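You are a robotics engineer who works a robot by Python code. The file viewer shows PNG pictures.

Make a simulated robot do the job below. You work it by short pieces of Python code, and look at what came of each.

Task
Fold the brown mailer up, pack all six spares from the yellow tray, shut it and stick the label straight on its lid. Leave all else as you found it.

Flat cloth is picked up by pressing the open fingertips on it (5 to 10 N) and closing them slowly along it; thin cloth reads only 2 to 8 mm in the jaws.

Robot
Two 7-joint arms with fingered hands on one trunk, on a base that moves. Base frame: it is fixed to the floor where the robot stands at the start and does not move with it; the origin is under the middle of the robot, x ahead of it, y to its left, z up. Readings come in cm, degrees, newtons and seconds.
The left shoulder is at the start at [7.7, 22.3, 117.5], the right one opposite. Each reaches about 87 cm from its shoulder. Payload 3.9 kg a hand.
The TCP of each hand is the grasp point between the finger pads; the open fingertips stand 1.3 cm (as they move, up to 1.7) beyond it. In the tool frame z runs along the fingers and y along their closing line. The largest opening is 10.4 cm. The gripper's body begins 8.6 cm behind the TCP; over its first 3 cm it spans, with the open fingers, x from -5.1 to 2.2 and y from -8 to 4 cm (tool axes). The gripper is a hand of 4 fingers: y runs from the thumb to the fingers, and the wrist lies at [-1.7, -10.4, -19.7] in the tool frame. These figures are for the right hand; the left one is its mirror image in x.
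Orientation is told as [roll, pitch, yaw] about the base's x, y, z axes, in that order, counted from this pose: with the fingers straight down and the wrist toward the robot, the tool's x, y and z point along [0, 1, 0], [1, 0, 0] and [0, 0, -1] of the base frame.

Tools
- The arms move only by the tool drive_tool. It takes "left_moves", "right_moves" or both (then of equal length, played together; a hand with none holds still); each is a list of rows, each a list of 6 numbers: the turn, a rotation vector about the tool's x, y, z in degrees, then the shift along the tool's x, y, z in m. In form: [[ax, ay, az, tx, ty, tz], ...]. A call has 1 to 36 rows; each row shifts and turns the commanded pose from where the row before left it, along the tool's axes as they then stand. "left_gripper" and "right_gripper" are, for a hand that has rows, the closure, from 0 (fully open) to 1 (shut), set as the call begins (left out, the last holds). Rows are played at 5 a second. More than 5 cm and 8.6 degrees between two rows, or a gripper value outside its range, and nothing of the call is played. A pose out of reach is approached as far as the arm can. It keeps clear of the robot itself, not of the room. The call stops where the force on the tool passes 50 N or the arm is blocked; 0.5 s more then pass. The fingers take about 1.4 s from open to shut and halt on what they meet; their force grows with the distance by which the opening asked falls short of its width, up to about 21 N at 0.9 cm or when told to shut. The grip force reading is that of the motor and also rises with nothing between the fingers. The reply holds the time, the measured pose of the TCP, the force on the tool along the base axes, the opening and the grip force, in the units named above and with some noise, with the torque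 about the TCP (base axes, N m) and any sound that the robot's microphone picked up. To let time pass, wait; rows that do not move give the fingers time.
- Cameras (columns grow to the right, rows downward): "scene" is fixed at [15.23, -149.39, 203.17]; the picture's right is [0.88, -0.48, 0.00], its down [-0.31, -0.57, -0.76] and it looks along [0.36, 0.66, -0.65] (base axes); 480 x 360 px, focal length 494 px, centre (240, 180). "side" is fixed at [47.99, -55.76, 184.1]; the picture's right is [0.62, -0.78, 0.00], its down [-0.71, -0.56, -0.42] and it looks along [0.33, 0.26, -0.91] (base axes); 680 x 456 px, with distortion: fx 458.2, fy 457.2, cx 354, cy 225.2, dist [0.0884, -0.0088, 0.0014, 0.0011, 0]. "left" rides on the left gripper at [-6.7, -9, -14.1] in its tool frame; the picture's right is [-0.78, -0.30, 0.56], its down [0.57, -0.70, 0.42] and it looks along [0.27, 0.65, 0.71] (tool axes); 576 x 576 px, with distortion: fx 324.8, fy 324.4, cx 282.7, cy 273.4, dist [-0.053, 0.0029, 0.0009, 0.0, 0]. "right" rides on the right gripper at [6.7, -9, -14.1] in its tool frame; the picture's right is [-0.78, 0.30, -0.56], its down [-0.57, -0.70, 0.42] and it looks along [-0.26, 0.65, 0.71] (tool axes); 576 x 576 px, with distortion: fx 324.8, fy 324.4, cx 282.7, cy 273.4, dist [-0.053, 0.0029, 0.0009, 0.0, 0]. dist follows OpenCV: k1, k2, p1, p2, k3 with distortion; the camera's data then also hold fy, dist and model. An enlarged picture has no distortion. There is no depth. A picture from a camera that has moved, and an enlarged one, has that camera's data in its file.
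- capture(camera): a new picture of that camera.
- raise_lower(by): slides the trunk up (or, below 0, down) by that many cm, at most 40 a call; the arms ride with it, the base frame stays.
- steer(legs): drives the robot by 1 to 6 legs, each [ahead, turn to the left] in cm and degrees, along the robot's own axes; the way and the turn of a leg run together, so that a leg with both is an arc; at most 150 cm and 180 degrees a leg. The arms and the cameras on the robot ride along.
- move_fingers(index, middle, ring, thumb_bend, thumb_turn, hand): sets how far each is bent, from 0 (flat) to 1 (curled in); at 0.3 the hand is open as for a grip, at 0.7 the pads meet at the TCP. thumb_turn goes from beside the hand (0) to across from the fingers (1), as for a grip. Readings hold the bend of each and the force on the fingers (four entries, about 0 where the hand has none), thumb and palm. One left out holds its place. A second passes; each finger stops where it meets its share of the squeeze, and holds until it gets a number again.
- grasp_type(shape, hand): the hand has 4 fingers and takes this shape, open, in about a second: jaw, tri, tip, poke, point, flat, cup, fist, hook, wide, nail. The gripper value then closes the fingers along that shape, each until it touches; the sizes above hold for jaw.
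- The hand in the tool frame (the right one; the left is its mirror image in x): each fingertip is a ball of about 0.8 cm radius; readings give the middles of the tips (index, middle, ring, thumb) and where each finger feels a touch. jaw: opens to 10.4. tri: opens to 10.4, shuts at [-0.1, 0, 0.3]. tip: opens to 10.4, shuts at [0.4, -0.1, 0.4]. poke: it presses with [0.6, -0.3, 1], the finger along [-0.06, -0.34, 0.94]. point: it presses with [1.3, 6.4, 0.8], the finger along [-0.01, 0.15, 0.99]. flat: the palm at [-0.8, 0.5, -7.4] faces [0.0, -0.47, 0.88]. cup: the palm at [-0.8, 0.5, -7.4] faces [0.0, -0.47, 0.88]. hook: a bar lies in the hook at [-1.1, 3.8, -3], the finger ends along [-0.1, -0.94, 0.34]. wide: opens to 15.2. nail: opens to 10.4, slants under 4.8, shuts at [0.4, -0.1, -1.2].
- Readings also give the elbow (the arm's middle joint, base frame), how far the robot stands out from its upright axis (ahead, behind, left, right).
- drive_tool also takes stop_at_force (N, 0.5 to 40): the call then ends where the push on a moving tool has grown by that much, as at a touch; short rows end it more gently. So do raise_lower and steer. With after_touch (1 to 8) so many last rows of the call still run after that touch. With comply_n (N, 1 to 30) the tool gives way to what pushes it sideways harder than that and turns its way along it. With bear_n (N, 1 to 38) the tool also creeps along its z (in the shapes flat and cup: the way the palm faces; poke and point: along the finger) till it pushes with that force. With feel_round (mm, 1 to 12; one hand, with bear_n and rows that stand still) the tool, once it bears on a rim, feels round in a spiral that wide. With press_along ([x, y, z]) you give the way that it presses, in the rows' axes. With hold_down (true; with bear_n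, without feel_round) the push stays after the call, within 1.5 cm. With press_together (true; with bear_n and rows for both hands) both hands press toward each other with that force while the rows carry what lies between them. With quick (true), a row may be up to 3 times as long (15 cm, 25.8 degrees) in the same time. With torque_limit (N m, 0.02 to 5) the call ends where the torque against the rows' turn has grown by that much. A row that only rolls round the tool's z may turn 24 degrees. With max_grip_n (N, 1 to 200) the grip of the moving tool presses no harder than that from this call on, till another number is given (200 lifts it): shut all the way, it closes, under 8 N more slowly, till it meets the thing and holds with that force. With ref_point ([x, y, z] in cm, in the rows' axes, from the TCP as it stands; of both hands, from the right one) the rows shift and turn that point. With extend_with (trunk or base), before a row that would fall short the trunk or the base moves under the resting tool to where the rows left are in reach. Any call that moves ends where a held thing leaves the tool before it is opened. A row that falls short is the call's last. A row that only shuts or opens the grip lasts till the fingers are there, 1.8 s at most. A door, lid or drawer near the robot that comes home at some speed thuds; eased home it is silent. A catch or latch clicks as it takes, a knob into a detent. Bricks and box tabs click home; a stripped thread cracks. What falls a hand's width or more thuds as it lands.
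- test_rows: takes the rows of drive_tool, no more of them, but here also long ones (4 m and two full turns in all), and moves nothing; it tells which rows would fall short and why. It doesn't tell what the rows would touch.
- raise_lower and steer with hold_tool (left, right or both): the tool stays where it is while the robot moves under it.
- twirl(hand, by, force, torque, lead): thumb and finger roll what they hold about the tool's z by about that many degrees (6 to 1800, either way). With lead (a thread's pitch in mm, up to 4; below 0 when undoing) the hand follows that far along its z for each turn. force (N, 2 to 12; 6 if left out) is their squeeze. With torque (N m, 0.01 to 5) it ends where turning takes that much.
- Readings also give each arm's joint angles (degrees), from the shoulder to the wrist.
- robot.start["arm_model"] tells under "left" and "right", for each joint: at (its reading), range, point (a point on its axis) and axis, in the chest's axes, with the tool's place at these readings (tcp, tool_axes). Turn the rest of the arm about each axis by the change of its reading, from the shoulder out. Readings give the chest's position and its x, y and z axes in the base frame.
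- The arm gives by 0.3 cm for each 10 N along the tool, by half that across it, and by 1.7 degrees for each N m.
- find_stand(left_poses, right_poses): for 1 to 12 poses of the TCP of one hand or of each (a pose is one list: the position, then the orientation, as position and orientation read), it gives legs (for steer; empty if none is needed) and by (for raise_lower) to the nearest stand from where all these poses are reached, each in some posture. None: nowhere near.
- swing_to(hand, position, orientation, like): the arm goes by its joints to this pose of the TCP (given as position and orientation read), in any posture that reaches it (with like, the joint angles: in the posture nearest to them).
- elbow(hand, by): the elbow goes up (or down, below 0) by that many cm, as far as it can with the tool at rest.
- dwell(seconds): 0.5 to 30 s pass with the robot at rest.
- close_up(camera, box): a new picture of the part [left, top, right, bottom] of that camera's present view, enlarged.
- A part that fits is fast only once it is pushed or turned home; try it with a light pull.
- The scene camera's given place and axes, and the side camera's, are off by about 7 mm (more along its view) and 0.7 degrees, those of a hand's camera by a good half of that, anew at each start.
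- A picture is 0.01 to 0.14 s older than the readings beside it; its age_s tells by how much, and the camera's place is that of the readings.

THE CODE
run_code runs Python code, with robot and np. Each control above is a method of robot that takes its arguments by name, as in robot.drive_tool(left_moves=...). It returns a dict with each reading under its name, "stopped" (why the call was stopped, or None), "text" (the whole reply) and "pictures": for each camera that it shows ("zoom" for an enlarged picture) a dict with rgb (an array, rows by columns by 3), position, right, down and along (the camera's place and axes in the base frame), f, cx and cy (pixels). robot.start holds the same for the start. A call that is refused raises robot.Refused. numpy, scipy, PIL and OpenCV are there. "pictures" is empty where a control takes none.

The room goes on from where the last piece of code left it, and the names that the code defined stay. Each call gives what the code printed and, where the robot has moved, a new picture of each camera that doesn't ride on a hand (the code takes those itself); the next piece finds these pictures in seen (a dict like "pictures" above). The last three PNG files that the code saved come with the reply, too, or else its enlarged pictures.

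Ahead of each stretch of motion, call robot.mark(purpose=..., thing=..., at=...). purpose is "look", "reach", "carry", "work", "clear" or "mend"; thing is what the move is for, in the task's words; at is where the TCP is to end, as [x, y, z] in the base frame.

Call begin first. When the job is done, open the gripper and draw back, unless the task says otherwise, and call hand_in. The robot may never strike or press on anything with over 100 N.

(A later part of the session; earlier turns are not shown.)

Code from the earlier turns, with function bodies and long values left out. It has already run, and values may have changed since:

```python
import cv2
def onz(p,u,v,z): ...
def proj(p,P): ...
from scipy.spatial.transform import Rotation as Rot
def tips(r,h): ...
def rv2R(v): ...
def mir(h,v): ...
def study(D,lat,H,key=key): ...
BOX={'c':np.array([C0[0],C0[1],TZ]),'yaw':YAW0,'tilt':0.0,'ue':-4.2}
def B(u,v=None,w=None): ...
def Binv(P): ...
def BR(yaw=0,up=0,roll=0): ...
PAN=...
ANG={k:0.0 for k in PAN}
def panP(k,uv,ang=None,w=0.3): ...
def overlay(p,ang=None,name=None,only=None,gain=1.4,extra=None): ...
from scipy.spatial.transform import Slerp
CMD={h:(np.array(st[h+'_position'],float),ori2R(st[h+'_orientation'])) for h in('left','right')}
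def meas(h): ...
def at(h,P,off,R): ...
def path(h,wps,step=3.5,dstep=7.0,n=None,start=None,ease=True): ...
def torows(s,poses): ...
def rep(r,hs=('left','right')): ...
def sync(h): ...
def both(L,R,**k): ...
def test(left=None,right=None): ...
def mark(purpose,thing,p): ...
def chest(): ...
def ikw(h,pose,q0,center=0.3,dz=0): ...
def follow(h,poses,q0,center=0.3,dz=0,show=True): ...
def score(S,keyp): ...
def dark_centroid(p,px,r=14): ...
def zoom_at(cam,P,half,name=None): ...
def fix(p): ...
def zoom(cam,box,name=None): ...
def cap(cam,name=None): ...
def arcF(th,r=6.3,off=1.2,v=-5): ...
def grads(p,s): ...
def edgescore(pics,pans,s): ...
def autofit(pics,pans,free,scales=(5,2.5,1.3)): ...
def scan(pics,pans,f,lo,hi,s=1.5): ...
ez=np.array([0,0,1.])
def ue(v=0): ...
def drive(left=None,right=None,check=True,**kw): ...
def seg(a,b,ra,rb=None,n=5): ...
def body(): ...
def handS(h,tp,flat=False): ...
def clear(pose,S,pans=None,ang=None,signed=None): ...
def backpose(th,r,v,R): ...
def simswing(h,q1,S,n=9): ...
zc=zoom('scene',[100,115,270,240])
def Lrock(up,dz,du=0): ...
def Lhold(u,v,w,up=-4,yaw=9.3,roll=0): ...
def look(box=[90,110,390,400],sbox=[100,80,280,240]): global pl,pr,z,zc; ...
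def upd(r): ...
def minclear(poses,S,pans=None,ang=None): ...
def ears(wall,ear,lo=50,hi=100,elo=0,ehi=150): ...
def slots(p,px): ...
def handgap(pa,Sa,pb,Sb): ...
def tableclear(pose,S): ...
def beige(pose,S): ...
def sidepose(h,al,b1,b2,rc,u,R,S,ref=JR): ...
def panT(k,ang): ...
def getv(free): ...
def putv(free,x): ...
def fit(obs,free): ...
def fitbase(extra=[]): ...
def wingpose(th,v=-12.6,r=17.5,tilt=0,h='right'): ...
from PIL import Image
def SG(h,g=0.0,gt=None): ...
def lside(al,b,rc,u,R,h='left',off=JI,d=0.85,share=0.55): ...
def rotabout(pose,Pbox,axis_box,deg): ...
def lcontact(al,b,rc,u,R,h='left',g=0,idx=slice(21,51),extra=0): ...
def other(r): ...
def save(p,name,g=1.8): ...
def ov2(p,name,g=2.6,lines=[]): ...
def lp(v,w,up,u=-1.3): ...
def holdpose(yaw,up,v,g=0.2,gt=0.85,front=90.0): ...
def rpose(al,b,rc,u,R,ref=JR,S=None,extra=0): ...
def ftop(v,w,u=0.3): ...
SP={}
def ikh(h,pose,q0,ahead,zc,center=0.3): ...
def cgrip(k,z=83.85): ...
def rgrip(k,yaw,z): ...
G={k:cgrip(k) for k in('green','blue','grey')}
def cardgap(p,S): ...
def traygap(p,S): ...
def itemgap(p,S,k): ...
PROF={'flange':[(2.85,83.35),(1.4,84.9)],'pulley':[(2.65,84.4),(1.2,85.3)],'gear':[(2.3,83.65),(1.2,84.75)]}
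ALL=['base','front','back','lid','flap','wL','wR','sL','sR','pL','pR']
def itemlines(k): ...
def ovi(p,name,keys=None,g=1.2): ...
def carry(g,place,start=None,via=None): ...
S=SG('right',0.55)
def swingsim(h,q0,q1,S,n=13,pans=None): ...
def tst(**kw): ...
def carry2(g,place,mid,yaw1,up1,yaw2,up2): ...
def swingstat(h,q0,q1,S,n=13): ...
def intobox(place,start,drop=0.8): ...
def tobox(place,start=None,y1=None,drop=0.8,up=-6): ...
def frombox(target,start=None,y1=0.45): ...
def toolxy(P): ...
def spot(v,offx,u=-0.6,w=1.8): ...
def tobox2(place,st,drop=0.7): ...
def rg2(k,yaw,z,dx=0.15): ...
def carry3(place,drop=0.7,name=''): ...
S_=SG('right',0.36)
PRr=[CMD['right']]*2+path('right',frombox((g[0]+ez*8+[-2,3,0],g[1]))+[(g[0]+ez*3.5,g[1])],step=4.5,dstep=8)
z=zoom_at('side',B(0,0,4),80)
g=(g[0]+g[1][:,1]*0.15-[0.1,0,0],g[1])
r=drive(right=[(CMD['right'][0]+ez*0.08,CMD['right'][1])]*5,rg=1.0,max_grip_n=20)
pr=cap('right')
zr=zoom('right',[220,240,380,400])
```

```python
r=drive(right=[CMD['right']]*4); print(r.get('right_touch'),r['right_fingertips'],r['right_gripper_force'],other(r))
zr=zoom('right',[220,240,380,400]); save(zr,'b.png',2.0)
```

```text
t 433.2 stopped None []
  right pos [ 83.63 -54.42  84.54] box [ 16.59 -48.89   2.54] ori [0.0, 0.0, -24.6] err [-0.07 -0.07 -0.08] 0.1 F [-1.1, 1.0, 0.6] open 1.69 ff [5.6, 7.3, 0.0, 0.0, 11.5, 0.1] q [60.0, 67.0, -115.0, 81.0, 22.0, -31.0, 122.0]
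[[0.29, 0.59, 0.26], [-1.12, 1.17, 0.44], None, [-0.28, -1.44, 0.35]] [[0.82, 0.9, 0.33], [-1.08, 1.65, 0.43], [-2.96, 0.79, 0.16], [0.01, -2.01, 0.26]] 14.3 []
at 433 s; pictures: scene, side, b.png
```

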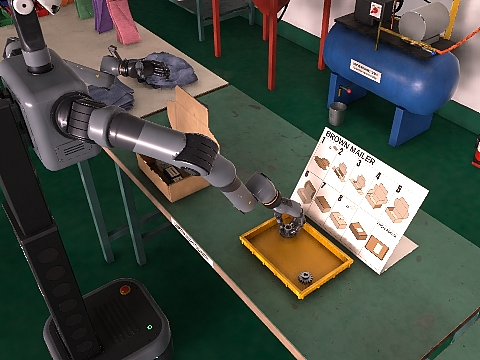

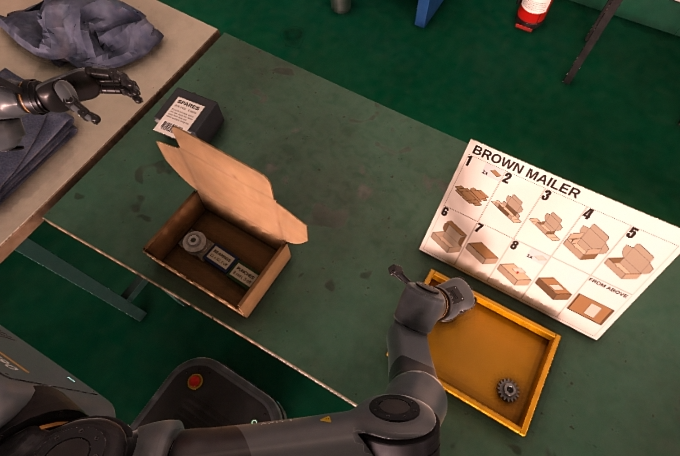

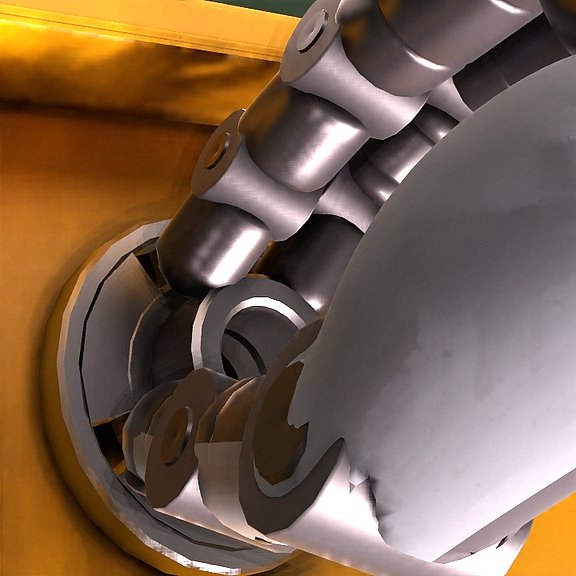

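```python
p0=CMD['right']
mark('carry','flange',B(-0.6,0.8,4.7))
r=drive(right=[(p0[0]+ez*d,p0[1]) for d in(0.5,1.1,1.6,1.6,1.6)],max_grip_n=15); print(r.get('right_touch'),r['right_fingertips'],r['right_gripper_force'],r.get('right_mean force'),other(r))
zr=zoom('right',[220,240,380,400]); save(zr,'b.png',2.0)
```

```text
t 434.7 stopped None []
  right pos [ 83.65 -54.4   86.05] box [ 16.61 -48.88   4.05] ori [0.1, 0.1, -24.6] err [-0.05 -0.05 -0.17] 0.1 F [-0.4, 0.0, -0.7] open 1.39 ff [4.5, 9.3, 0.4, 0.1, 12.0, 0.0] q [62.0, 70.0, -115.0, 84.0, 23.0, -32.0, 120.0]
[[0.16, 0.42, 0.29], [-1.05, 1.2, 0.47], [-2.4, 0.55, 0.17], [-0.39, -1.43, 0.3]] [[0.68, 0.64, 0.29], [-1.18, 1.71, 0.48], [-3.05, 0.76, 0.1], [0.04, -1.95, 0.33]] 15.5 [-0.17, -0.21, -1.67] []
at 435 s; pictures: scene, side, b.png
```

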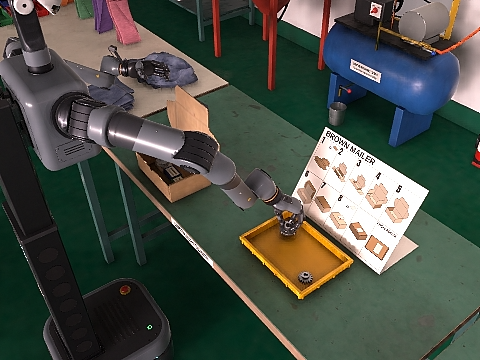

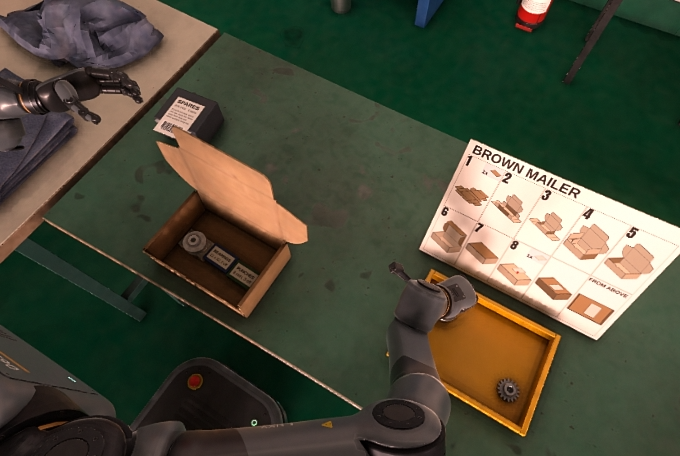

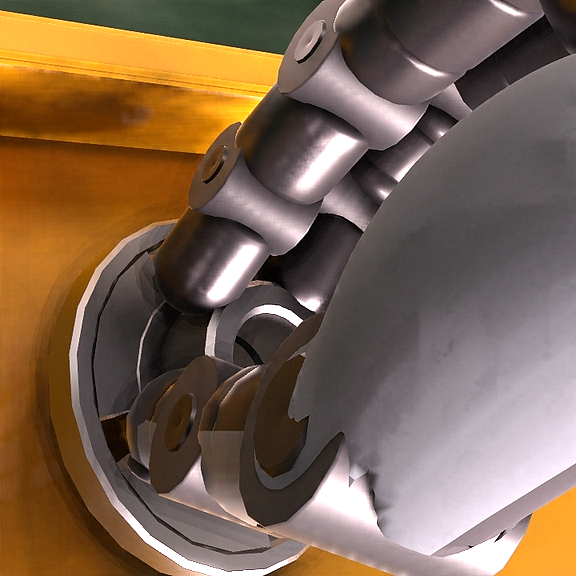

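```python
for i in range(2):
    r=upd(robot.dwell(seconds=1.0)); print(r.get('right_touch'),r['right_fingertips'],r['right_finger forces'],r['right_gripper_force'],other(r))
zr=zoom('right',[220,240,380,400]); save(zr,'b.png',2.0)
```

```text
[[0.2, 0.42, 0.23], [-1.09, 1.16, 0.45], [-2.41, 0.43, 0.28], [-0.31, -1.44, 0.31]] [[0.68, 0.64, 0.29], [-1.18, 1.71, 0.48], [-3.05, 0.76, 0.1], [0.04, -1.95, 0.33]] [4.3, 9.5, 0.4, 0.0, 12.2, 0.1] 14.9 []
[[0.09, 0.41, 0.42], [-1.12, 1.25, 0.47], [-2.39, 0.5, 0.19], [-0.21, -1.29, 0.27]] [[0.67, 0.6, 0.4], [-1.18, 1.71, 0.48], [-3.05, 0.76, 0.1], [0.04, -1.95, 0.33]] [4.3, 10.0, 0.4, 0.1, 12.0, 0.0] 14.9 []
at 437 s; pictures: scene, side, b.png
```

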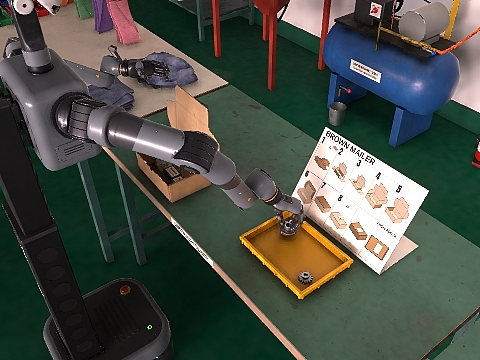

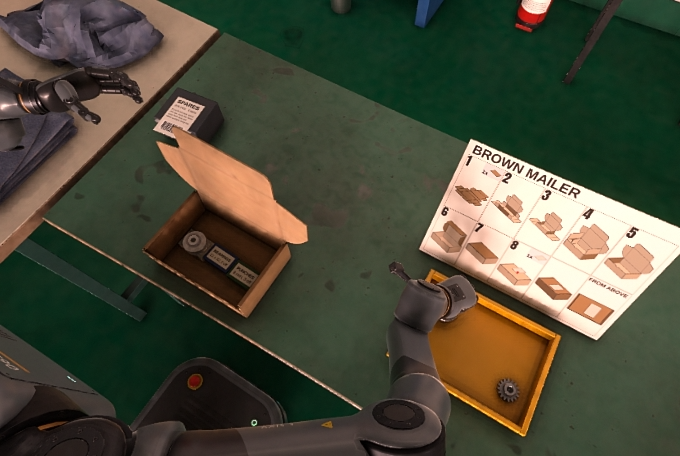

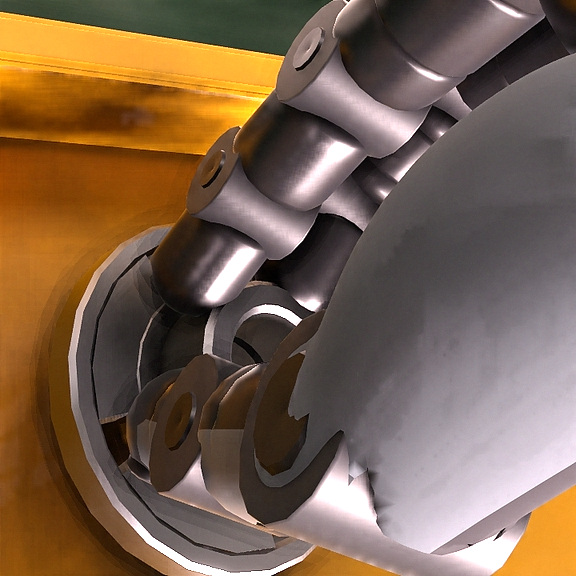

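```python
import inspect
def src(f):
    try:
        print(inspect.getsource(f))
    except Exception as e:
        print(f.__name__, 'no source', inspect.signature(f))
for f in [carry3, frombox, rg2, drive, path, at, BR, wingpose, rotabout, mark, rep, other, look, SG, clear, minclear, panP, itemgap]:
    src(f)
print(SP); print(PROF); print(G); print(ANG); print(ALL); print(BOX)
print({k:(v[0].round(2) if hasattr(v[0],'round') else v) for k,v in CMD.items()})
```

```text
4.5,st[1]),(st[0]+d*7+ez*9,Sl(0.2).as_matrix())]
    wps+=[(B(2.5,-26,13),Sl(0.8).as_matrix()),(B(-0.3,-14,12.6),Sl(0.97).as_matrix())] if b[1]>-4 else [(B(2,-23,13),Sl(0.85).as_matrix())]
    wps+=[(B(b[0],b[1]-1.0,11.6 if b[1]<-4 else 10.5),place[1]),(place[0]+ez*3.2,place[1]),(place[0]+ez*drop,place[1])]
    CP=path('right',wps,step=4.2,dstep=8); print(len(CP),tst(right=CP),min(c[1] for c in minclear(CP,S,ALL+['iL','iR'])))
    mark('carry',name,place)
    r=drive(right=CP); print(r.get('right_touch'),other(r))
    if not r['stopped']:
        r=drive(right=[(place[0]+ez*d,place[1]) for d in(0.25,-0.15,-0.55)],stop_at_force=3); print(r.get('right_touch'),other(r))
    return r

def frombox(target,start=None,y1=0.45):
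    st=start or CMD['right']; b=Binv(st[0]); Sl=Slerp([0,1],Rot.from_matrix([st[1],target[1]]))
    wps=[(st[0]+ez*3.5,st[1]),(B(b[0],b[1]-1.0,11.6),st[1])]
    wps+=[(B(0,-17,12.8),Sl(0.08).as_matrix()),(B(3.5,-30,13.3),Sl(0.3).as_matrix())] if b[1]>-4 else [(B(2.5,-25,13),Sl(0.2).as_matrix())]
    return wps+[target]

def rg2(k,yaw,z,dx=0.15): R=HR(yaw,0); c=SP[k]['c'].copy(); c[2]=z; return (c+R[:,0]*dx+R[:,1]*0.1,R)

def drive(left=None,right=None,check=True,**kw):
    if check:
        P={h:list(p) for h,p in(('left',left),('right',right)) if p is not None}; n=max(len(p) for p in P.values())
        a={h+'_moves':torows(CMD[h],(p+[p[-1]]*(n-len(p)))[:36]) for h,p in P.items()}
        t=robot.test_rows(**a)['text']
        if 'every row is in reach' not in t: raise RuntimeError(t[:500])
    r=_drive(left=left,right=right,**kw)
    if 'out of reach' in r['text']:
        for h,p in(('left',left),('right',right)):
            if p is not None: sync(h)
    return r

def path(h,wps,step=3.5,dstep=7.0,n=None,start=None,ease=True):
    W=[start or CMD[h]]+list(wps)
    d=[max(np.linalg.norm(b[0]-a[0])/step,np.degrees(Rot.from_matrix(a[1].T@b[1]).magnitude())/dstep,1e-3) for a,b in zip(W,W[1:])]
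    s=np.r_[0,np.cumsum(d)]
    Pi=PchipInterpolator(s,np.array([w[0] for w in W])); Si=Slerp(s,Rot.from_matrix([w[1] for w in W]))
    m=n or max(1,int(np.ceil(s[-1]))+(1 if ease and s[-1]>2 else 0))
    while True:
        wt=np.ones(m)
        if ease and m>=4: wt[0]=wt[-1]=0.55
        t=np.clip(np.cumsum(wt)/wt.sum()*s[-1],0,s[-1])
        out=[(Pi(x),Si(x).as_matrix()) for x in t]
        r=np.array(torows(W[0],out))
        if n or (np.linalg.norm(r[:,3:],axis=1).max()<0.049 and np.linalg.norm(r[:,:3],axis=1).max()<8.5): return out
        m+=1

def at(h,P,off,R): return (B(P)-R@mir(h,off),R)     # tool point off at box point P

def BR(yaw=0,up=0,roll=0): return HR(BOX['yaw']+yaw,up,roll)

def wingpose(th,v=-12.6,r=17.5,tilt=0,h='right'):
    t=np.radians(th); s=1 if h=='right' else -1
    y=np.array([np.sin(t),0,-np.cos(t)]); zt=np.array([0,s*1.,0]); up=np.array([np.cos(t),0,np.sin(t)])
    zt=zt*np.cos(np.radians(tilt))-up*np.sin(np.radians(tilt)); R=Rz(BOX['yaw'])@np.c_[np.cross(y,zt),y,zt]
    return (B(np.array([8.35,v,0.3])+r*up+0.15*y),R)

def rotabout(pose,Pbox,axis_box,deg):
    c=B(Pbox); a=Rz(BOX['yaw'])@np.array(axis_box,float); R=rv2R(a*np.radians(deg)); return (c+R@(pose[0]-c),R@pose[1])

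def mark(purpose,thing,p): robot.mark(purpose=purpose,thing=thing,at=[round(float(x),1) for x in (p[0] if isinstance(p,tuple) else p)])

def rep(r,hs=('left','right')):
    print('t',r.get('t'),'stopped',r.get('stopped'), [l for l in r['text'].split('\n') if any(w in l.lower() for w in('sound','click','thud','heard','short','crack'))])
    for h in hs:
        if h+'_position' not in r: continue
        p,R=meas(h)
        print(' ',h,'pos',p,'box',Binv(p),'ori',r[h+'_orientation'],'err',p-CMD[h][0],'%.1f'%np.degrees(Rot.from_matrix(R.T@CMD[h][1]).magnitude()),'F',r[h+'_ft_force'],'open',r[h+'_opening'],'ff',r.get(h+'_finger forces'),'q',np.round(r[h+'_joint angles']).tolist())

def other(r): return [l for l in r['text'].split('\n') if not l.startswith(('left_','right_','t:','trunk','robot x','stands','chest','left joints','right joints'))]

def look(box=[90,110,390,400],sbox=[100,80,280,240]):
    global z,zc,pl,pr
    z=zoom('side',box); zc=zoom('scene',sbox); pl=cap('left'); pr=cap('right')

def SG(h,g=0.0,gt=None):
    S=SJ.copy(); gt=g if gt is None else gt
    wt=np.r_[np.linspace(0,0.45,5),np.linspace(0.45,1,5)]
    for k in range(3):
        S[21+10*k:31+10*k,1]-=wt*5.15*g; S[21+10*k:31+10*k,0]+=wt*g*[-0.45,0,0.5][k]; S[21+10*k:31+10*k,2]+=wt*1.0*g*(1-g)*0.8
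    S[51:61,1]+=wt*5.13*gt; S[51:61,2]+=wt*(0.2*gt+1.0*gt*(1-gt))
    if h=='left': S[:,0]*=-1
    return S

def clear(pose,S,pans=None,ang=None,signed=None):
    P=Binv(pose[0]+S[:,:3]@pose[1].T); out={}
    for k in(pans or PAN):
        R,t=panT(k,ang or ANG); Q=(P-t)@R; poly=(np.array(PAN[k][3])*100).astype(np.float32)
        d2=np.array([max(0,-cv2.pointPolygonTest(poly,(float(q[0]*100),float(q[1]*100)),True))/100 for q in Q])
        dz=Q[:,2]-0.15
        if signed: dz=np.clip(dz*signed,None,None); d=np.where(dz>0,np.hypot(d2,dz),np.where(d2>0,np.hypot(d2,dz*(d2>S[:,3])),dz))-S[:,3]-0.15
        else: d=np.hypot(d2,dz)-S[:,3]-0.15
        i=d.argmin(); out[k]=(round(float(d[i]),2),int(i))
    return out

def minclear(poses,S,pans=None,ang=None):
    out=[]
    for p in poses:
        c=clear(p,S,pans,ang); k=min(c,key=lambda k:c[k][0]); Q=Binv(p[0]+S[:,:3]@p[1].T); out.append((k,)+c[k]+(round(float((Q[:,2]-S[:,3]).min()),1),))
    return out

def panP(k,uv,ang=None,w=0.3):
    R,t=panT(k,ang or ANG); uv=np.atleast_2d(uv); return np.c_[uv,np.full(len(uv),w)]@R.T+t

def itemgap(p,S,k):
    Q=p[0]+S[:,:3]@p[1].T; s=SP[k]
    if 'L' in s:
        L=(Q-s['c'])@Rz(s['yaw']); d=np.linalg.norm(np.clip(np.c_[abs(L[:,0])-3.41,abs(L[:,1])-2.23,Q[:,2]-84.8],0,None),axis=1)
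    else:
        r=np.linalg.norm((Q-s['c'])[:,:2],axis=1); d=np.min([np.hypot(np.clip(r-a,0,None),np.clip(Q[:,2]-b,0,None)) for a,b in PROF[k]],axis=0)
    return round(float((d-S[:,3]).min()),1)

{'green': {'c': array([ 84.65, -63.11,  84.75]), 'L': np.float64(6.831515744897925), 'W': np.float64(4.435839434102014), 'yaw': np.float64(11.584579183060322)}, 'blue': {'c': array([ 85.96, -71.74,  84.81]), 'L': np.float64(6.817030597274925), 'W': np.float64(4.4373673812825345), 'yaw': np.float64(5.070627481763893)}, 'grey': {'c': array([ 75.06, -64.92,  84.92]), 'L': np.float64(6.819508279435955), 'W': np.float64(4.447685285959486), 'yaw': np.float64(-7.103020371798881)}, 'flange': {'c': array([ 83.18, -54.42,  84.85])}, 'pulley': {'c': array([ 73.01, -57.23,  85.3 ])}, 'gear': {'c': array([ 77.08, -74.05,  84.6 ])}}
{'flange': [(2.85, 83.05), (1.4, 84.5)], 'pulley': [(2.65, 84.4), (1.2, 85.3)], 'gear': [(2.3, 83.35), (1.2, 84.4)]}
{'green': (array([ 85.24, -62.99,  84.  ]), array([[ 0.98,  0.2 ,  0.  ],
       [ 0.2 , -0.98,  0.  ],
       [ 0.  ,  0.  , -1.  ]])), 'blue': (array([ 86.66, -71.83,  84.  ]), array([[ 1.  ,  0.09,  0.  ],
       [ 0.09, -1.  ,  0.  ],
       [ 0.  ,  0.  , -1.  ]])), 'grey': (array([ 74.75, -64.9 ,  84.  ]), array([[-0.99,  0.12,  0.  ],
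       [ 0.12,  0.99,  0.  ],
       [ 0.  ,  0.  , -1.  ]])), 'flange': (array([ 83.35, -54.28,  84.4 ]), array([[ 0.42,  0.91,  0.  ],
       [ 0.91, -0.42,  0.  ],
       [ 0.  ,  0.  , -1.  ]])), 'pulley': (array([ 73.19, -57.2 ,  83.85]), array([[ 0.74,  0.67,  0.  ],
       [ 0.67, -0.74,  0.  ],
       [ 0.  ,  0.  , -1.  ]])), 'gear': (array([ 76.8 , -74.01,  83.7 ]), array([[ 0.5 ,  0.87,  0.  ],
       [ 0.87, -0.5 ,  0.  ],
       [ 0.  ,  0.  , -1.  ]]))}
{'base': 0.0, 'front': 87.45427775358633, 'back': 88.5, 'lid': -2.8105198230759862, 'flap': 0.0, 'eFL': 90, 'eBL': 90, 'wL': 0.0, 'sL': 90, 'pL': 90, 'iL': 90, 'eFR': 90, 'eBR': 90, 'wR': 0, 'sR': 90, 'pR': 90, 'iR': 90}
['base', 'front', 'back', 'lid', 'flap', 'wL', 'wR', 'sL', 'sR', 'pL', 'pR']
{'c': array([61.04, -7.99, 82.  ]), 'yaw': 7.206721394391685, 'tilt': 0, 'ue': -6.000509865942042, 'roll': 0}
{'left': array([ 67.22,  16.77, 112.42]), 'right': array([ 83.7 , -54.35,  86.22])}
at 437 s; pictures: none, as the robot has not moved
```

```python
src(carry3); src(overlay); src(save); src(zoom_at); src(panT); print(PAN)
look([110,70,410,360],[110,70,290,230])
save(z,'a.png'); save(zc,'b.png'); save(pr,'c.png')
```

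```text
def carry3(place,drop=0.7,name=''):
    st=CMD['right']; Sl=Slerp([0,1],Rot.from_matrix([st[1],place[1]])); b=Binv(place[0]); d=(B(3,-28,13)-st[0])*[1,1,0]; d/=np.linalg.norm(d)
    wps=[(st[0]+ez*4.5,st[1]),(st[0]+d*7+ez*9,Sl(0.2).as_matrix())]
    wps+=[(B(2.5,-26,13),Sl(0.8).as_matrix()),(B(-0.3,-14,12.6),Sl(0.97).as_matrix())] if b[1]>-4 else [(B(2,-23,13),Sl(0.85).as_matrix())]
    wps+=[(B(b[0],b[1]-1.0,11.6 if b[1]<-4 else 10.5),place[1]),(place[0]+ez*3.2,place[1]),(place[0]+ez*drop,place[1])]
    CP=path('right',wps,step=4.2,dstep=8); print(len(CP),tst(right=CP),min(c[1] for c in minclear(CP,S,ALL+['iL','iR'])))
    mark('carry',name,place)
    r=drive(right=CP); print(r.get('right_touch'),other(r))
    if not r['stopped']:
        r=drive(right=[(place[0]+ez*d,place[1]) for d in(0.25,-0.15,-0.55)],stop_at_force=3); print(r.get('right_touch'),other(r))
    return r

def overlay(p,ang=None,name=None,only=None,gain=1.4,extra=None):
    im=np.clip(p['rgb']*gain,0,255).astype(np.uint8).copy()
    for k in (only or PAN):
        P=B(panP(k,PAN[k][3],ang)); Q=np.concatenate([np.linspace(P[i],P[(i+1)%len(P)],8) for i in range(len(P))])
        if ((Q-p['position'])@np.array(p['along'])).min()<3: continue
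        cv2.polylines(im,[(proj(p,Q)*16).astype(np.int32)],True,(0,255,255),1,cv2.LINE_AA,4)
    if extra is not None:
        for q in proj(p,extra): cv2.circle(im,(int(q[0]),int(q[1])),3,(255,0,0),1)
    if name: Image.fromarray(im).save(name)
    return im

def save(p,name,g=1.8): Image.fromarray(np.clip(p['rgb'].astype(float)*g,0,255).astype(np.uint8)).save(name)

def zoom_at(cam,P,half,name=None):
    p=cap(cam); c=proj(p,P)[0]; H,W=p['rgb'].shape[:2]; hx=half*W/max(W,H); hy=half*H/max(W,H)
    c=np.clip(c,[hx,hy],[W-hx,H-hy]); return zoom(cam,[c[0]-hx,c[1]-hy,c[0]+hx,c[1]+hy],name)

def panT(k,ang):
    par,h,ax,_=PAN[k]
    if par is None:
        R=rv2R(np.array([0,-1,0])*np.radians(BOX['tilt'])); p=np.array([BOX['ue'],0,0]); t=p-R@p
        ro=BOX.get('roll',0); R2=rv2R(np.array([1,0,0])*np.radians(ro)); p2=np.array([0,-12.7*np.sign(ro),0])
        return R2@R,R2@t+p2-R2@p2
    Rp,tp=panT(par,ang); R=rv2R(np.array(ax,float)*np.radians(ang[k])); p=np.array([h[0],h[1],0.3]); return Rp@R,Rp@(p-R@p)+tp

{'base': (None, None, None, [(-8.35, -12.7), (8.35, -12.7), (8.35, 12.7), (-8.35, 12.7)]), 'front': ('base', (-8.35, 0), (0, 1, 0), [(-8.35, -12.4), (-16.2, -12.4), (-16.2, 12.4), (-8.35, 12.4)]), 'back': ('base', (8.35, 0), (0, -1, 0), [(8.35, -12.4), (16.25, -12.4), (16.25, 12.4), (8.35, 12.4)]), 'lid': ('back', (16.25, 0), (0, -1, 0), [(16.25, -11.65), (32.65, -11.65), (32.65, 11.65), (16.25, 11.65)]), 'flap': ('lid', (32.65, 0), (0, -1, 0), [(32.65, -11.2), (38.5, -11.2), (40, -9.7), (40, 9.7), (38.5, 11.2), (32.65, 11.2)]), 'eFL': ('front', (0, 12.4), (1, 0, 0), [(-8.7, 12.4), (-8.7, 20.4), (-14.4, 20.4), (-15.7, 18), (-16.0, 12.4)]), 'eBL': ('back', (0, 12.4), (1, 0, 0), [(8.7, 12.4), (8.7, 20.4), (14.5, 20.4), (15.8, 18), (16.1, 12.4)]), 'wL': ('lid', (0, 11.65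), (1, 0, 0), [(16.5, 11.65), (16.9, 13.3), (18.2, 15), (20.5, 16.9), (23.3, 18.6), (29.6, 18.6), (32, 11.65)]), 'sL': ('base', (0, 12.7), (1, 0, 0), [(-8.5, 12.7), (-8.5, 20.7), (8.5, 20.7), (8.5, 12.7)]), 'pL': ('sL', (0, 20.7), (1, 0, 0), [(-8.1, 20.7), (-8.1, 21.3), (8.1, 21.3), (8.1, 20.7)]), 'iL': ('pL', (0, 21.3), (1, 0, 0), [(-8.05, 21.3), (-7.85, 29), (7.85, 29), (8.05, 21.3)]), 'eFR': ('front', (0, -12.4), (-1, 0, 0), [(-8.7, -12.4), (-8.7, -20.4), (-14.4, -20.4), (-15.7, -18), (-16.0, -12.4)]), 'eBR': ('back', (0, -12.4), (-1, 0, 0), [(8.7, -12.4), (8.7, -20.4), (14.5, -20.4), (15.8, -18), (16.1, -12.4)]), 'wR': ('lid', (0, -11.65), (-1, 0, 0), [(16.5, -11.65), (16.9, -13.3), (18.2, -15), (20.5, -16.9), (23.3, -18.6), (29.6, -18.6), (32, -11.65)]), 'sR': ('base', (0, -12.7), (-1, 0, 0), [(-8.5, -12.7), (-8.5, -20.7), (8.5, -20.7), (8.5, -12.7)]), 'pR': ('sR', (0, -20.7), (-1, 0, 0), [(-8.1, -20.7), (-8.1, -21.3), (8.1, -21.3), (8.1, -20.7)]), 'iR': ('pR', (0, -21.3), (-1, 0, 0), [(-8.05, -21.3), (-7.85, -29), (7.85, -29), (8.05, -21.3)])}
at 437 s; pictures: a.png, b.png, c.png
```

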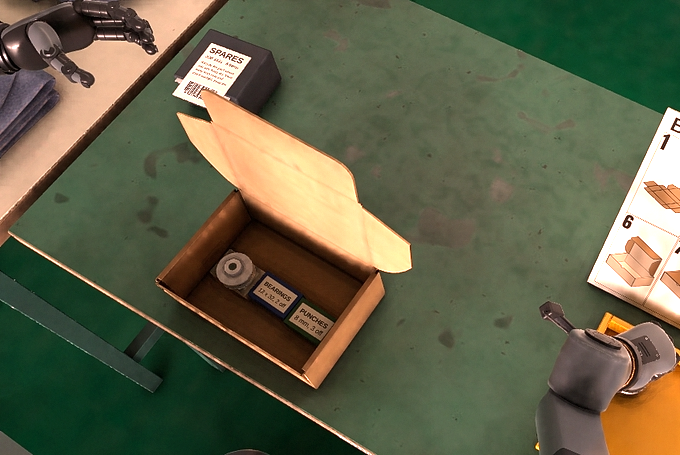

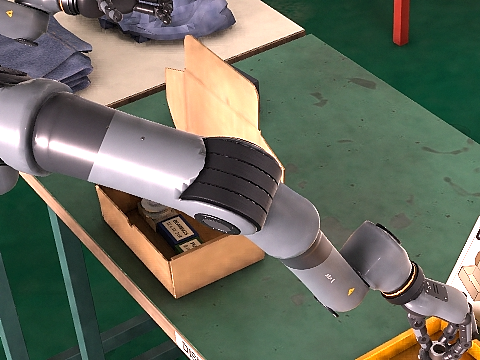

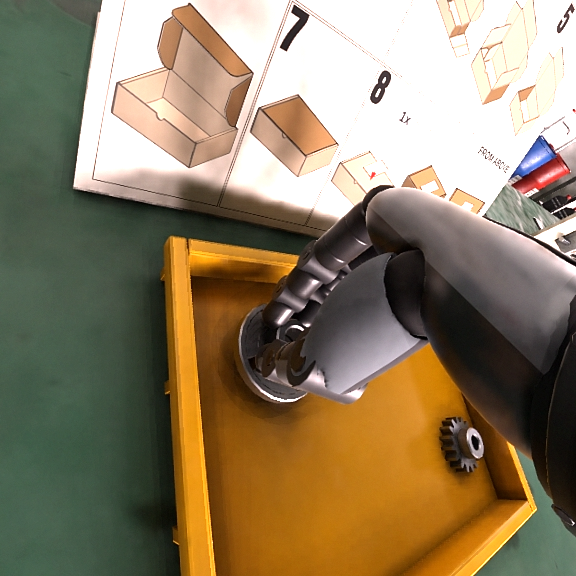

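```python
S=SG('right',0.75)
place=(B(-0.5,1.1,4.6),BR(0,0))
r=carry3(place,name='flange')
look([150,170,330,350],[110,70,290,230])
save(z,'a.png'); save(pr,'c.png')
```

```text
17 every row is in reach 2.64
t 440.5 stopped None []
  right pos [60.58 -6.97 87.06] box [-0.32  1.07  5.06] ori [-0.3, 0.1, 7.1] err [ 0.18 -0.01 -0.24] 0.3 F [0.8, -0.1, -1.4] open 1.39 ff [3.0, 10.9, 0.5, 0.0, 12.2, 0.0] q [65.0, 24.0, -111.0, 106.0, 18.0, -77.0, 123.0]
[[0.21, 0.39, 0.32], [-1.09, 1.19, 0.4], [-2.4, 0.49, 0.18], [-0.23, -1.32, 0.33]] []
t 441.6 stopped stopped in row 3 (right hand): the force on the tool changed by as much as was asked; the commanded pose now lies on the row's line, as far along as the tool got []
  right pos [60.45 -7.05 86.77] box [-0.46  1.01  4.77] ori [-0.3, 0.1, 7.1] err [0. 0. 0.] 0.0 F [-0.1, 0.2, -0.6] open 1.4 ff [2.9, 12.0, 0.7, 0.1, 13.3, 0.1] q [66.0, 24.0, -112.0, 106.0, 18.0, -77.0, 124.0]
[[0.15, 0.32, 0.26], [-1.09, 1.23, 0.44], [-2.36, 0.47, 0.11], [-0.19, -1.45, 0.36]] ["stopped in row 3 (right hand): the force on the tool changed by as much as was asked; the commanded pose now lies on the row's line, as far along as the tool got"]
at 442 s; pictures: scene, side, a.png, c.png
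```

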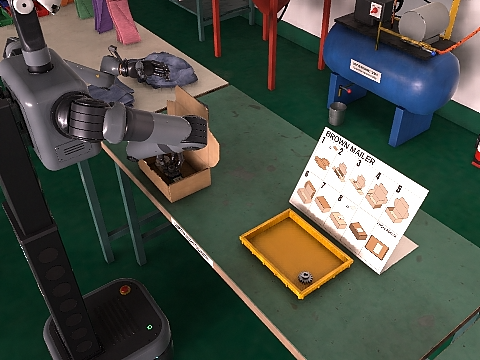

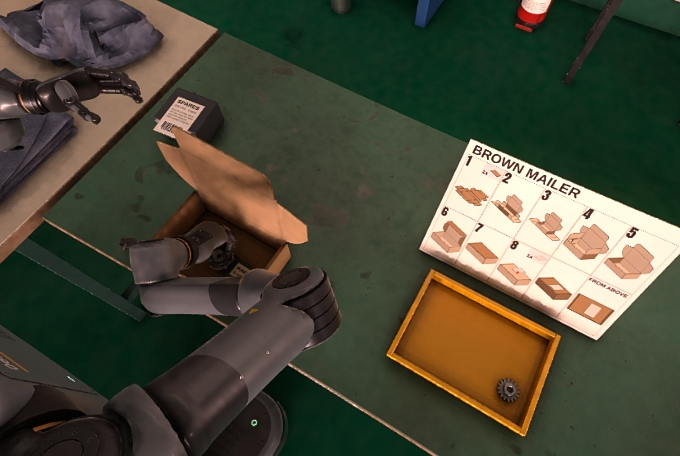

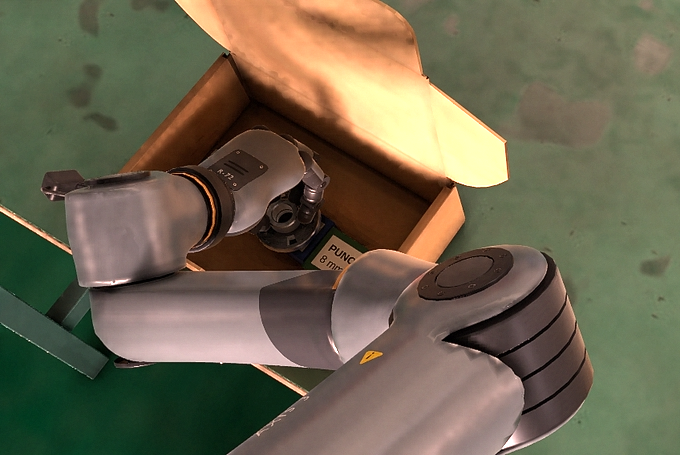

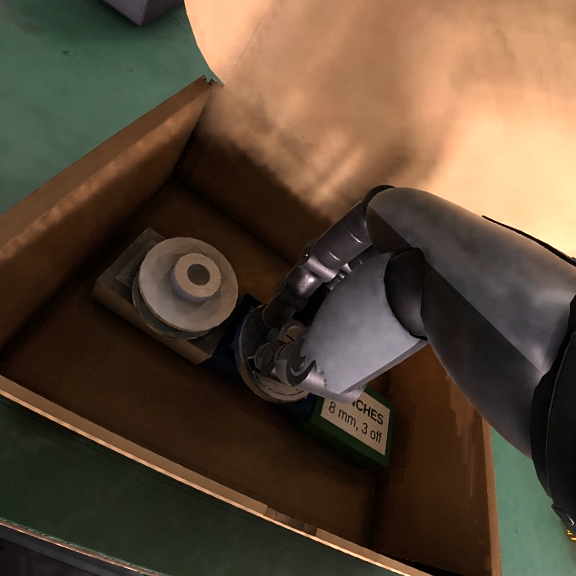

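```python
zg=zoom_at('side',np.array([77.08,-74.05,83.5]),40); zg2=zoom_at('scene',np.array([77.08,-74.05,83.5]),30)
def circ(c,r,zz,n=24): a=np.linspace(0,2*np.pi,n,endpoint=False); return np.c_[c[0]+r*np.cos(a),c[1]+r*np.sin(a),np.full(n,zz)]
c=SP['gear']['c']
for p,nm in((zg,'a.png'),(zg2,'b.png')):
    im=np.clip(p['rgb']*1.5,0,255).astype(np.uint8).copy()
    for q in proj(p,np.r_[circ(c,2.3,83.35),circ(c,1.2,84.4)]): cv2.circle(im,(int(q[0]),int(q[1])),2,(255,0,0),-1)
    Image.fromarray(im).save(nm)
for yaw in(0,10,25,40):
  for g in(0.4,0.44):
    p=rg2('gear',yaw,83.65); Sg=SG('right',g)
    print(yaw,g,'tray',traygap(p,Sg),'card',cardgap(p,Sg),'item',itemgap(p,Sg,'gear'))
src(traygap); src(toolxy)
```

```text
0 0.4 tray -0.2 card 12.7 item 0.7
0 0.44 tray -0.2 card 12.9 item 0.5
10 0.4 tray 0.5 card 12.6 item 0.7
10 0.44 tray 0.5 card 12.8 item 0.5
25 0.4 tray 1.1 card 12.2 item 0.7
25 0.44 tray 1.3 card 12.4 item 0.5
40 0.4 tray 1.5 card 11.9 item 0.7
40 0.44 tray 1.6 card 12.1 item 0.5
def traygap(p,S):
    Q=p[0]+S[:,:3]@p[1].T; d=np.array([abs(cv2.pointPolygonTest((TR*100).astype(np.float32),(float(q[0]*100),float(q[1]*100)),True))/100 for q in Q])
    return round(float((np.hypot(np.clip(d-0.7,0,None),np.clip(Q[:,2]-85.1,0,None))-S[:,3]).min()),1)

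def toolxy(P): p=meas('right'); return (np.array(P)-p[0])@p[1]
at 442 s; pictures: a.png, b.png
```

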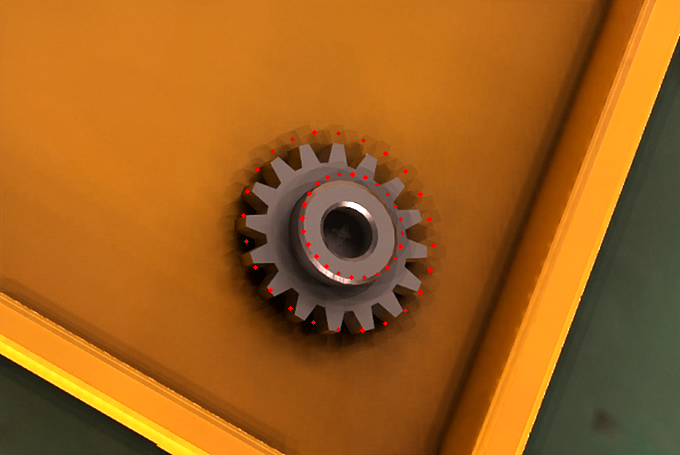

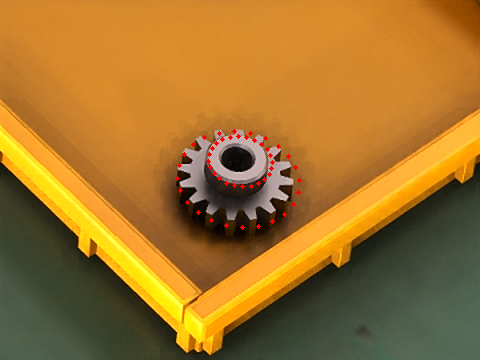

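```python
S=SG('right',0.44)
Gp=rg2('gear',25,83.65,dx=0.45); Gp=(Gp[0]+np.array([-0.1,-0.05,0]),Gp[1])
st=CMD['right']
pre=(Gp[0]+ez*4.0,Gp[1]); hi=(Gp[0]+ez*9+np.array([-2.5,7,0]),Slerp([0,1],Rot.from_matrix([st[1],Gp[1]]))(0.9).as_matrix())
wps=frombox(hi)+[pre,(Gp[0]+ez*1.0,Gp[1])]
RP=path('right',wps,step=4.4,dstep=8)
print(len(RP),tst(right=RP),min(c[1] for c in minclear(RP,S,ALL+['iL','iR'])),min(traygap(p,S) for p in RP),min(cardgap(p,S) for p in RP),min(itemgap(p,S,'gear') for p in RP))
mark('clear','flange',(st[0]+ez*3.5))
r=drive(right=[st]*3,rg=0.44)
print(r.get('right_touch'),other(r))
mark('reach','gear',Gp)
r=drive(right=RP); print(r.get('right_touch'),other(r))
pr=cap('right'); save(pr,'c.png')
z=zoom('side',[150,170,330,350]); save(z,'a.png')
```

```text
21 every row is in reach 2.62 1.2 13.0 0.8
t 443.5 stopped None []
  right pos [60.45 -7.04 86.76] box [-0.46  1.02  4.76] ori [-0.2, 0.1, 7.0] err [ 0.    0.01 -0.01] 0.1 F [-0.1, -0.1, 0.7] open 5.74 ff [0.0, 0.0, 0.0, 0.0, 0.0, 0.1] q [66.0, 24.0, -112.0, 106.0, 18.0, -77.0, 124.0]
None []
t 448.4 stopped None []
  right pos [ 76.96 -73.55  84.63] box [  7.57 -67.04   2.63] ori [0.0, -0.3, 25.2] err [ 0.08  0.1  -0.02] 0.4 F [-0.7, 0.4, -0.1] open 5.74 ff [0.0, 0.0, 0.0, 0.0, 0.1, 0.0] q [27.0, 65.0, -75.0, 30.0, -4.0, 44.0, 80.0]
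None []
at 448 s; pictures: scene, side, c.png, a.png
```

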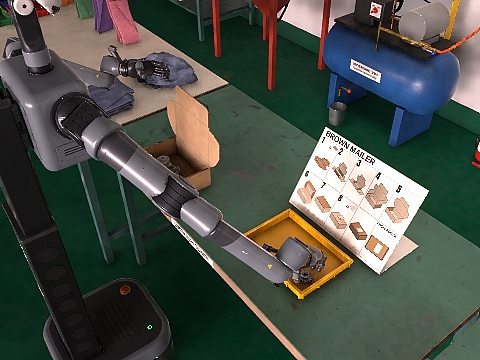

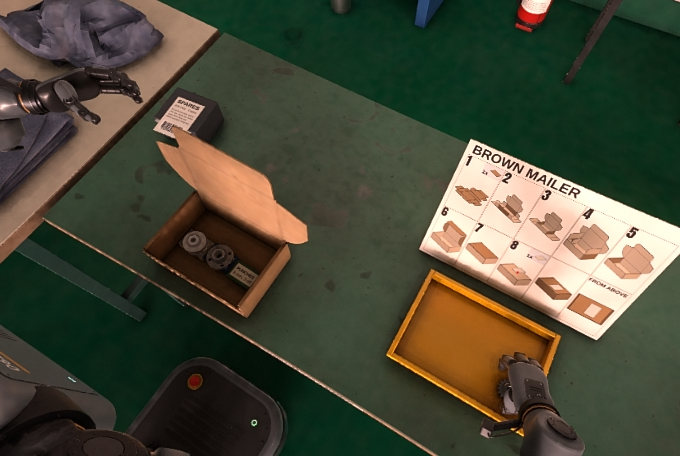

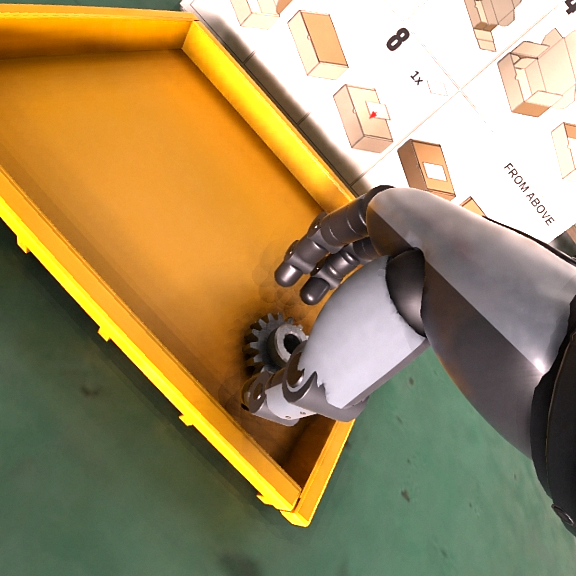

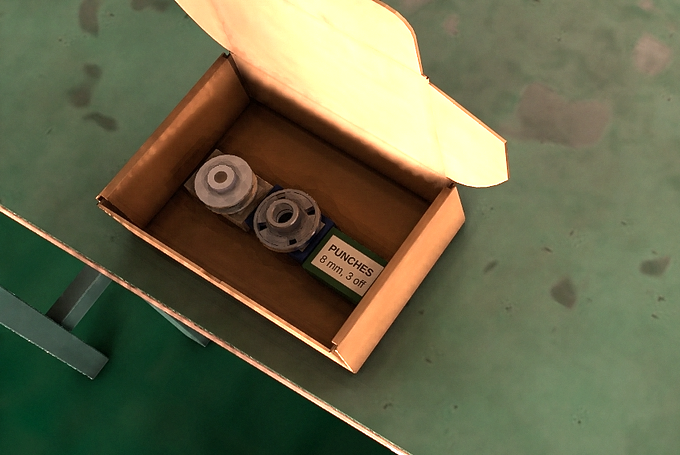

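```python
zz=zoom('right',[220,250,360,430]); im=np.clip(zz['rgb']*1.8,0,255).astype(np.uint8).copy()
for q in proj(zz,np.r_[circ(c,2.3,83.35),circ(c,1.2,84.4)]): cv2.circle(im,(int(q[0]),int(q[1])),2,(255,0,0),-1)
Image.fromarray(im).save('a.png'); print(toolxy([c[0],c[1],83])); print(tips('right')); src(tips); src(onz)
```

```text
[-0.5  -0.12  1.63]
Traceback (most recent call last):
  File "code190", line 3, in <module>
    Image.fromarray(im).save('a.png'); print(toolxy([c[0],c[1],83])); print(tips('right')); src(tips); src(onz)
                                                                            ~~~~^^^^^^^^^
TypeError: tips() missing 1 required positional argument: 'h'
at 448 s; pictures: a.png
```

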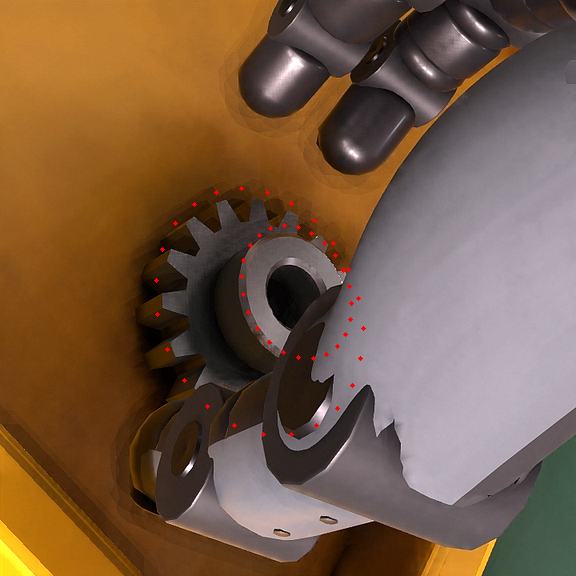

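```python
R=Gp[1]; P0=Gp[0]-R[:,0]*0.3-R[:,1]*0.15
mark('reach','gear',P0)
r=drive(right=[(np.r_[P0[:2],zz_],R) for zz_ in(84.3,84.0,83.8)],stop_at_force=2.5); print(r.get('right_touch'),other(r)); print([ (k,r[k]) for k in r if k.startswith('right_') and 'tip' in k])
```

```text
t 449.4 stopped None []
  right pos [ 76.89 -73.89  83.65] box [  7.46 -67.37   1.65] ori [-0.1, -0.4, 25.0] err [ 0.02  0.09 -0.15] 0.4 F [0.0, 0.1, 0.6] open 5.72 ff [0.1, 0.4, 0.1, 0.1, 0.0, 0.0] q [28.0, 58.0, -76.0, 18.0, -4.0, 48.0, 79.0]
[None, [-1.0, 3.57, 1.25], None, None] []
[('right_fingertips', [[0.96, 3.72, 0.41], [-1.11, 3.74, 0.41], [-3.37, 3.73, 0.1], [0.06, -3.77, 0.28]])]
at 449 s; pictures: scene, side
```

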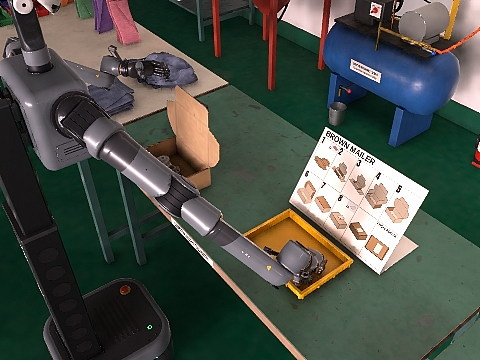

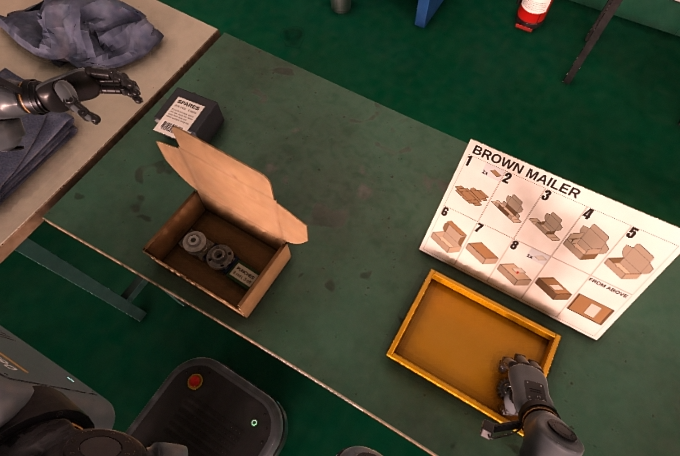

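```python
p0=CMD['right']; R1=p0[1]@rv2R(np.array([np.radians(-1.3),0,0])); p1=(p0[0]+ez*0.02,R1)
r=drive(right=[p1]); print(r.get('right_touch'),r['right_fingertips'])
r=drive(right=[p1]*8,rg=1.0,max_grip_n=15); print(r.get('right_touch'),r['right_fingertips'],other(r))
if not r['stopped']:
    mark('carry','gear',B(-0.7,-6.6,3.8))
    r=drive(right=[(p1[0]+ez*d,R1) for d in(0.4,1.0,1.6)]); print(r.get('right_touch'),r['right_fingertips'],other(r))
zz=zoom('right',[220,250,360,430]); save(zz,'a.png')
```

```text
t 449.9 stopped None []
  right pos [ 77.03 -73.93  83.79] box [  7.6  -67.42   1.79] ori [0.2, -1.2, 24.9] err [ 0.16  0.05 -0.03] 0.2 F [0.7, -0.4, 1.2] open 5.75 ff [0.0, 0.0, 0.0, 0.0, 1.1, 0.0] q [28.0, 58.0, -75.0, 18.0, -3.0, 48.0, 78.0]
[None, None, None, [0.47, -4.34, 1.15]] [[0.96, 3.72, 0.41], [-1.11, 3.74, 0.41], [-3.37, 3.73, 0.1], [0.06, -3.77, 0.28]]
t 452.4 stopped None []
  right pos [ 77.03 -73.91  83.82] box [  7.6  -67.4    1.82] ori [0.2, -1.3, 25.1] err [0.16 0.07 0.  ] 0.2 F [-0.5, 0.3, 1.0] open 3.25 ff [7.5, 6.4, 0.0, 0.0, 14.5, 0.1] q [27.0, 59.0, -75.0, 19.0, -3.0, 48.0, 78.0]
[[0.59, 1.69, 0.4], [-1.03, 2.04, 0.38], None, [-0.07, -2.35, 0.36]] [[0.89, 2.18, 0.45], [-1.07, 2.53, 0.31], [-3.18, 1.62, 0.1], [0.0, -2.82, 0.33]] []
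t 453.5 stopped None []
  right pos [ 76.98 -74.03  85.37] box [  7.53 -67.52   3.37] ori [0.2, -1.3, 25.1] err [ 0.11 -0.05 -0.05] 0.2 F [0.0, -0.3, -1.0] open 3.21 ff [7.4, 6.0, 0.0, 0.0, 13.3, 0.1] q [26.0, 65.0, -72.0, 29.0, -5.0, 44.0, 80.0]
[[0.66, 1.55, 0.44], [-1.0, 1.98, 0.46], None, [-0.11, -2.19, 0.26]] [[0.89, 2.18, 0.45], [-1.07, 2.53, 0.31], [-3.18, 1.62, 0.1], [0.0, -2.82, 0.33]] []
at 453 s; pictures: scene, side, a.png
```

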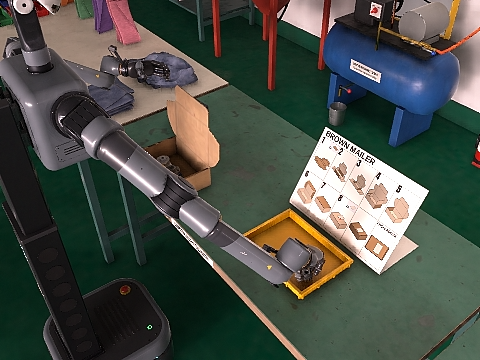

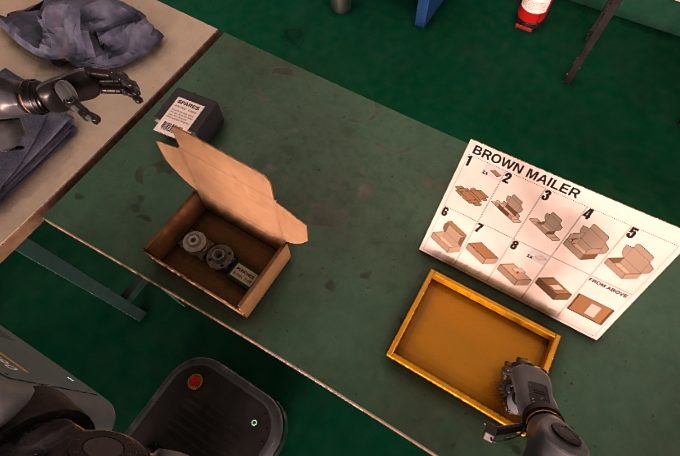

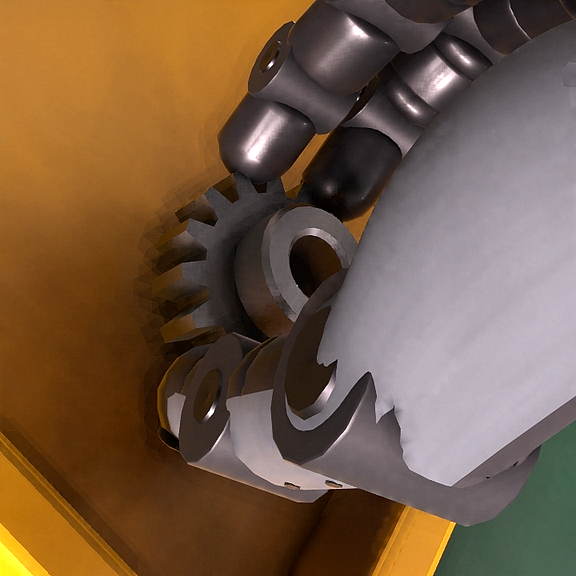

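```python
pm=meas('right')
def tcirc(cx,cy,r,zt,n=24): a=np.linspace(0,2*np.pi,n,endpoint=False); return pm[0]+np.c_[cx+r*np.cos(a),cy+r*np.sin(a),np.full(n,zt)]@pm[1].T
im=np.clip(zz['rgb']*1.8,0,255).astype(np.uint8).copy()
for q in proj(zz,np.r_[tcirc(-0.3,-0.2,2.25,0.45),tcirc(-0.3,-0.2,1.15,-0.6)]): cv2.circle(im,(int(q[0]),int(q[1])),2,(255,0,0),-1)
Image.fromarray(im).save('a.png')
save(zoom_at('scene',pm[0],25),'b.png'); save(zoom_at('side',pm[0],40),'c.png')
```

```text
at 453 s; pictures: a.png, b.png, c.png
```

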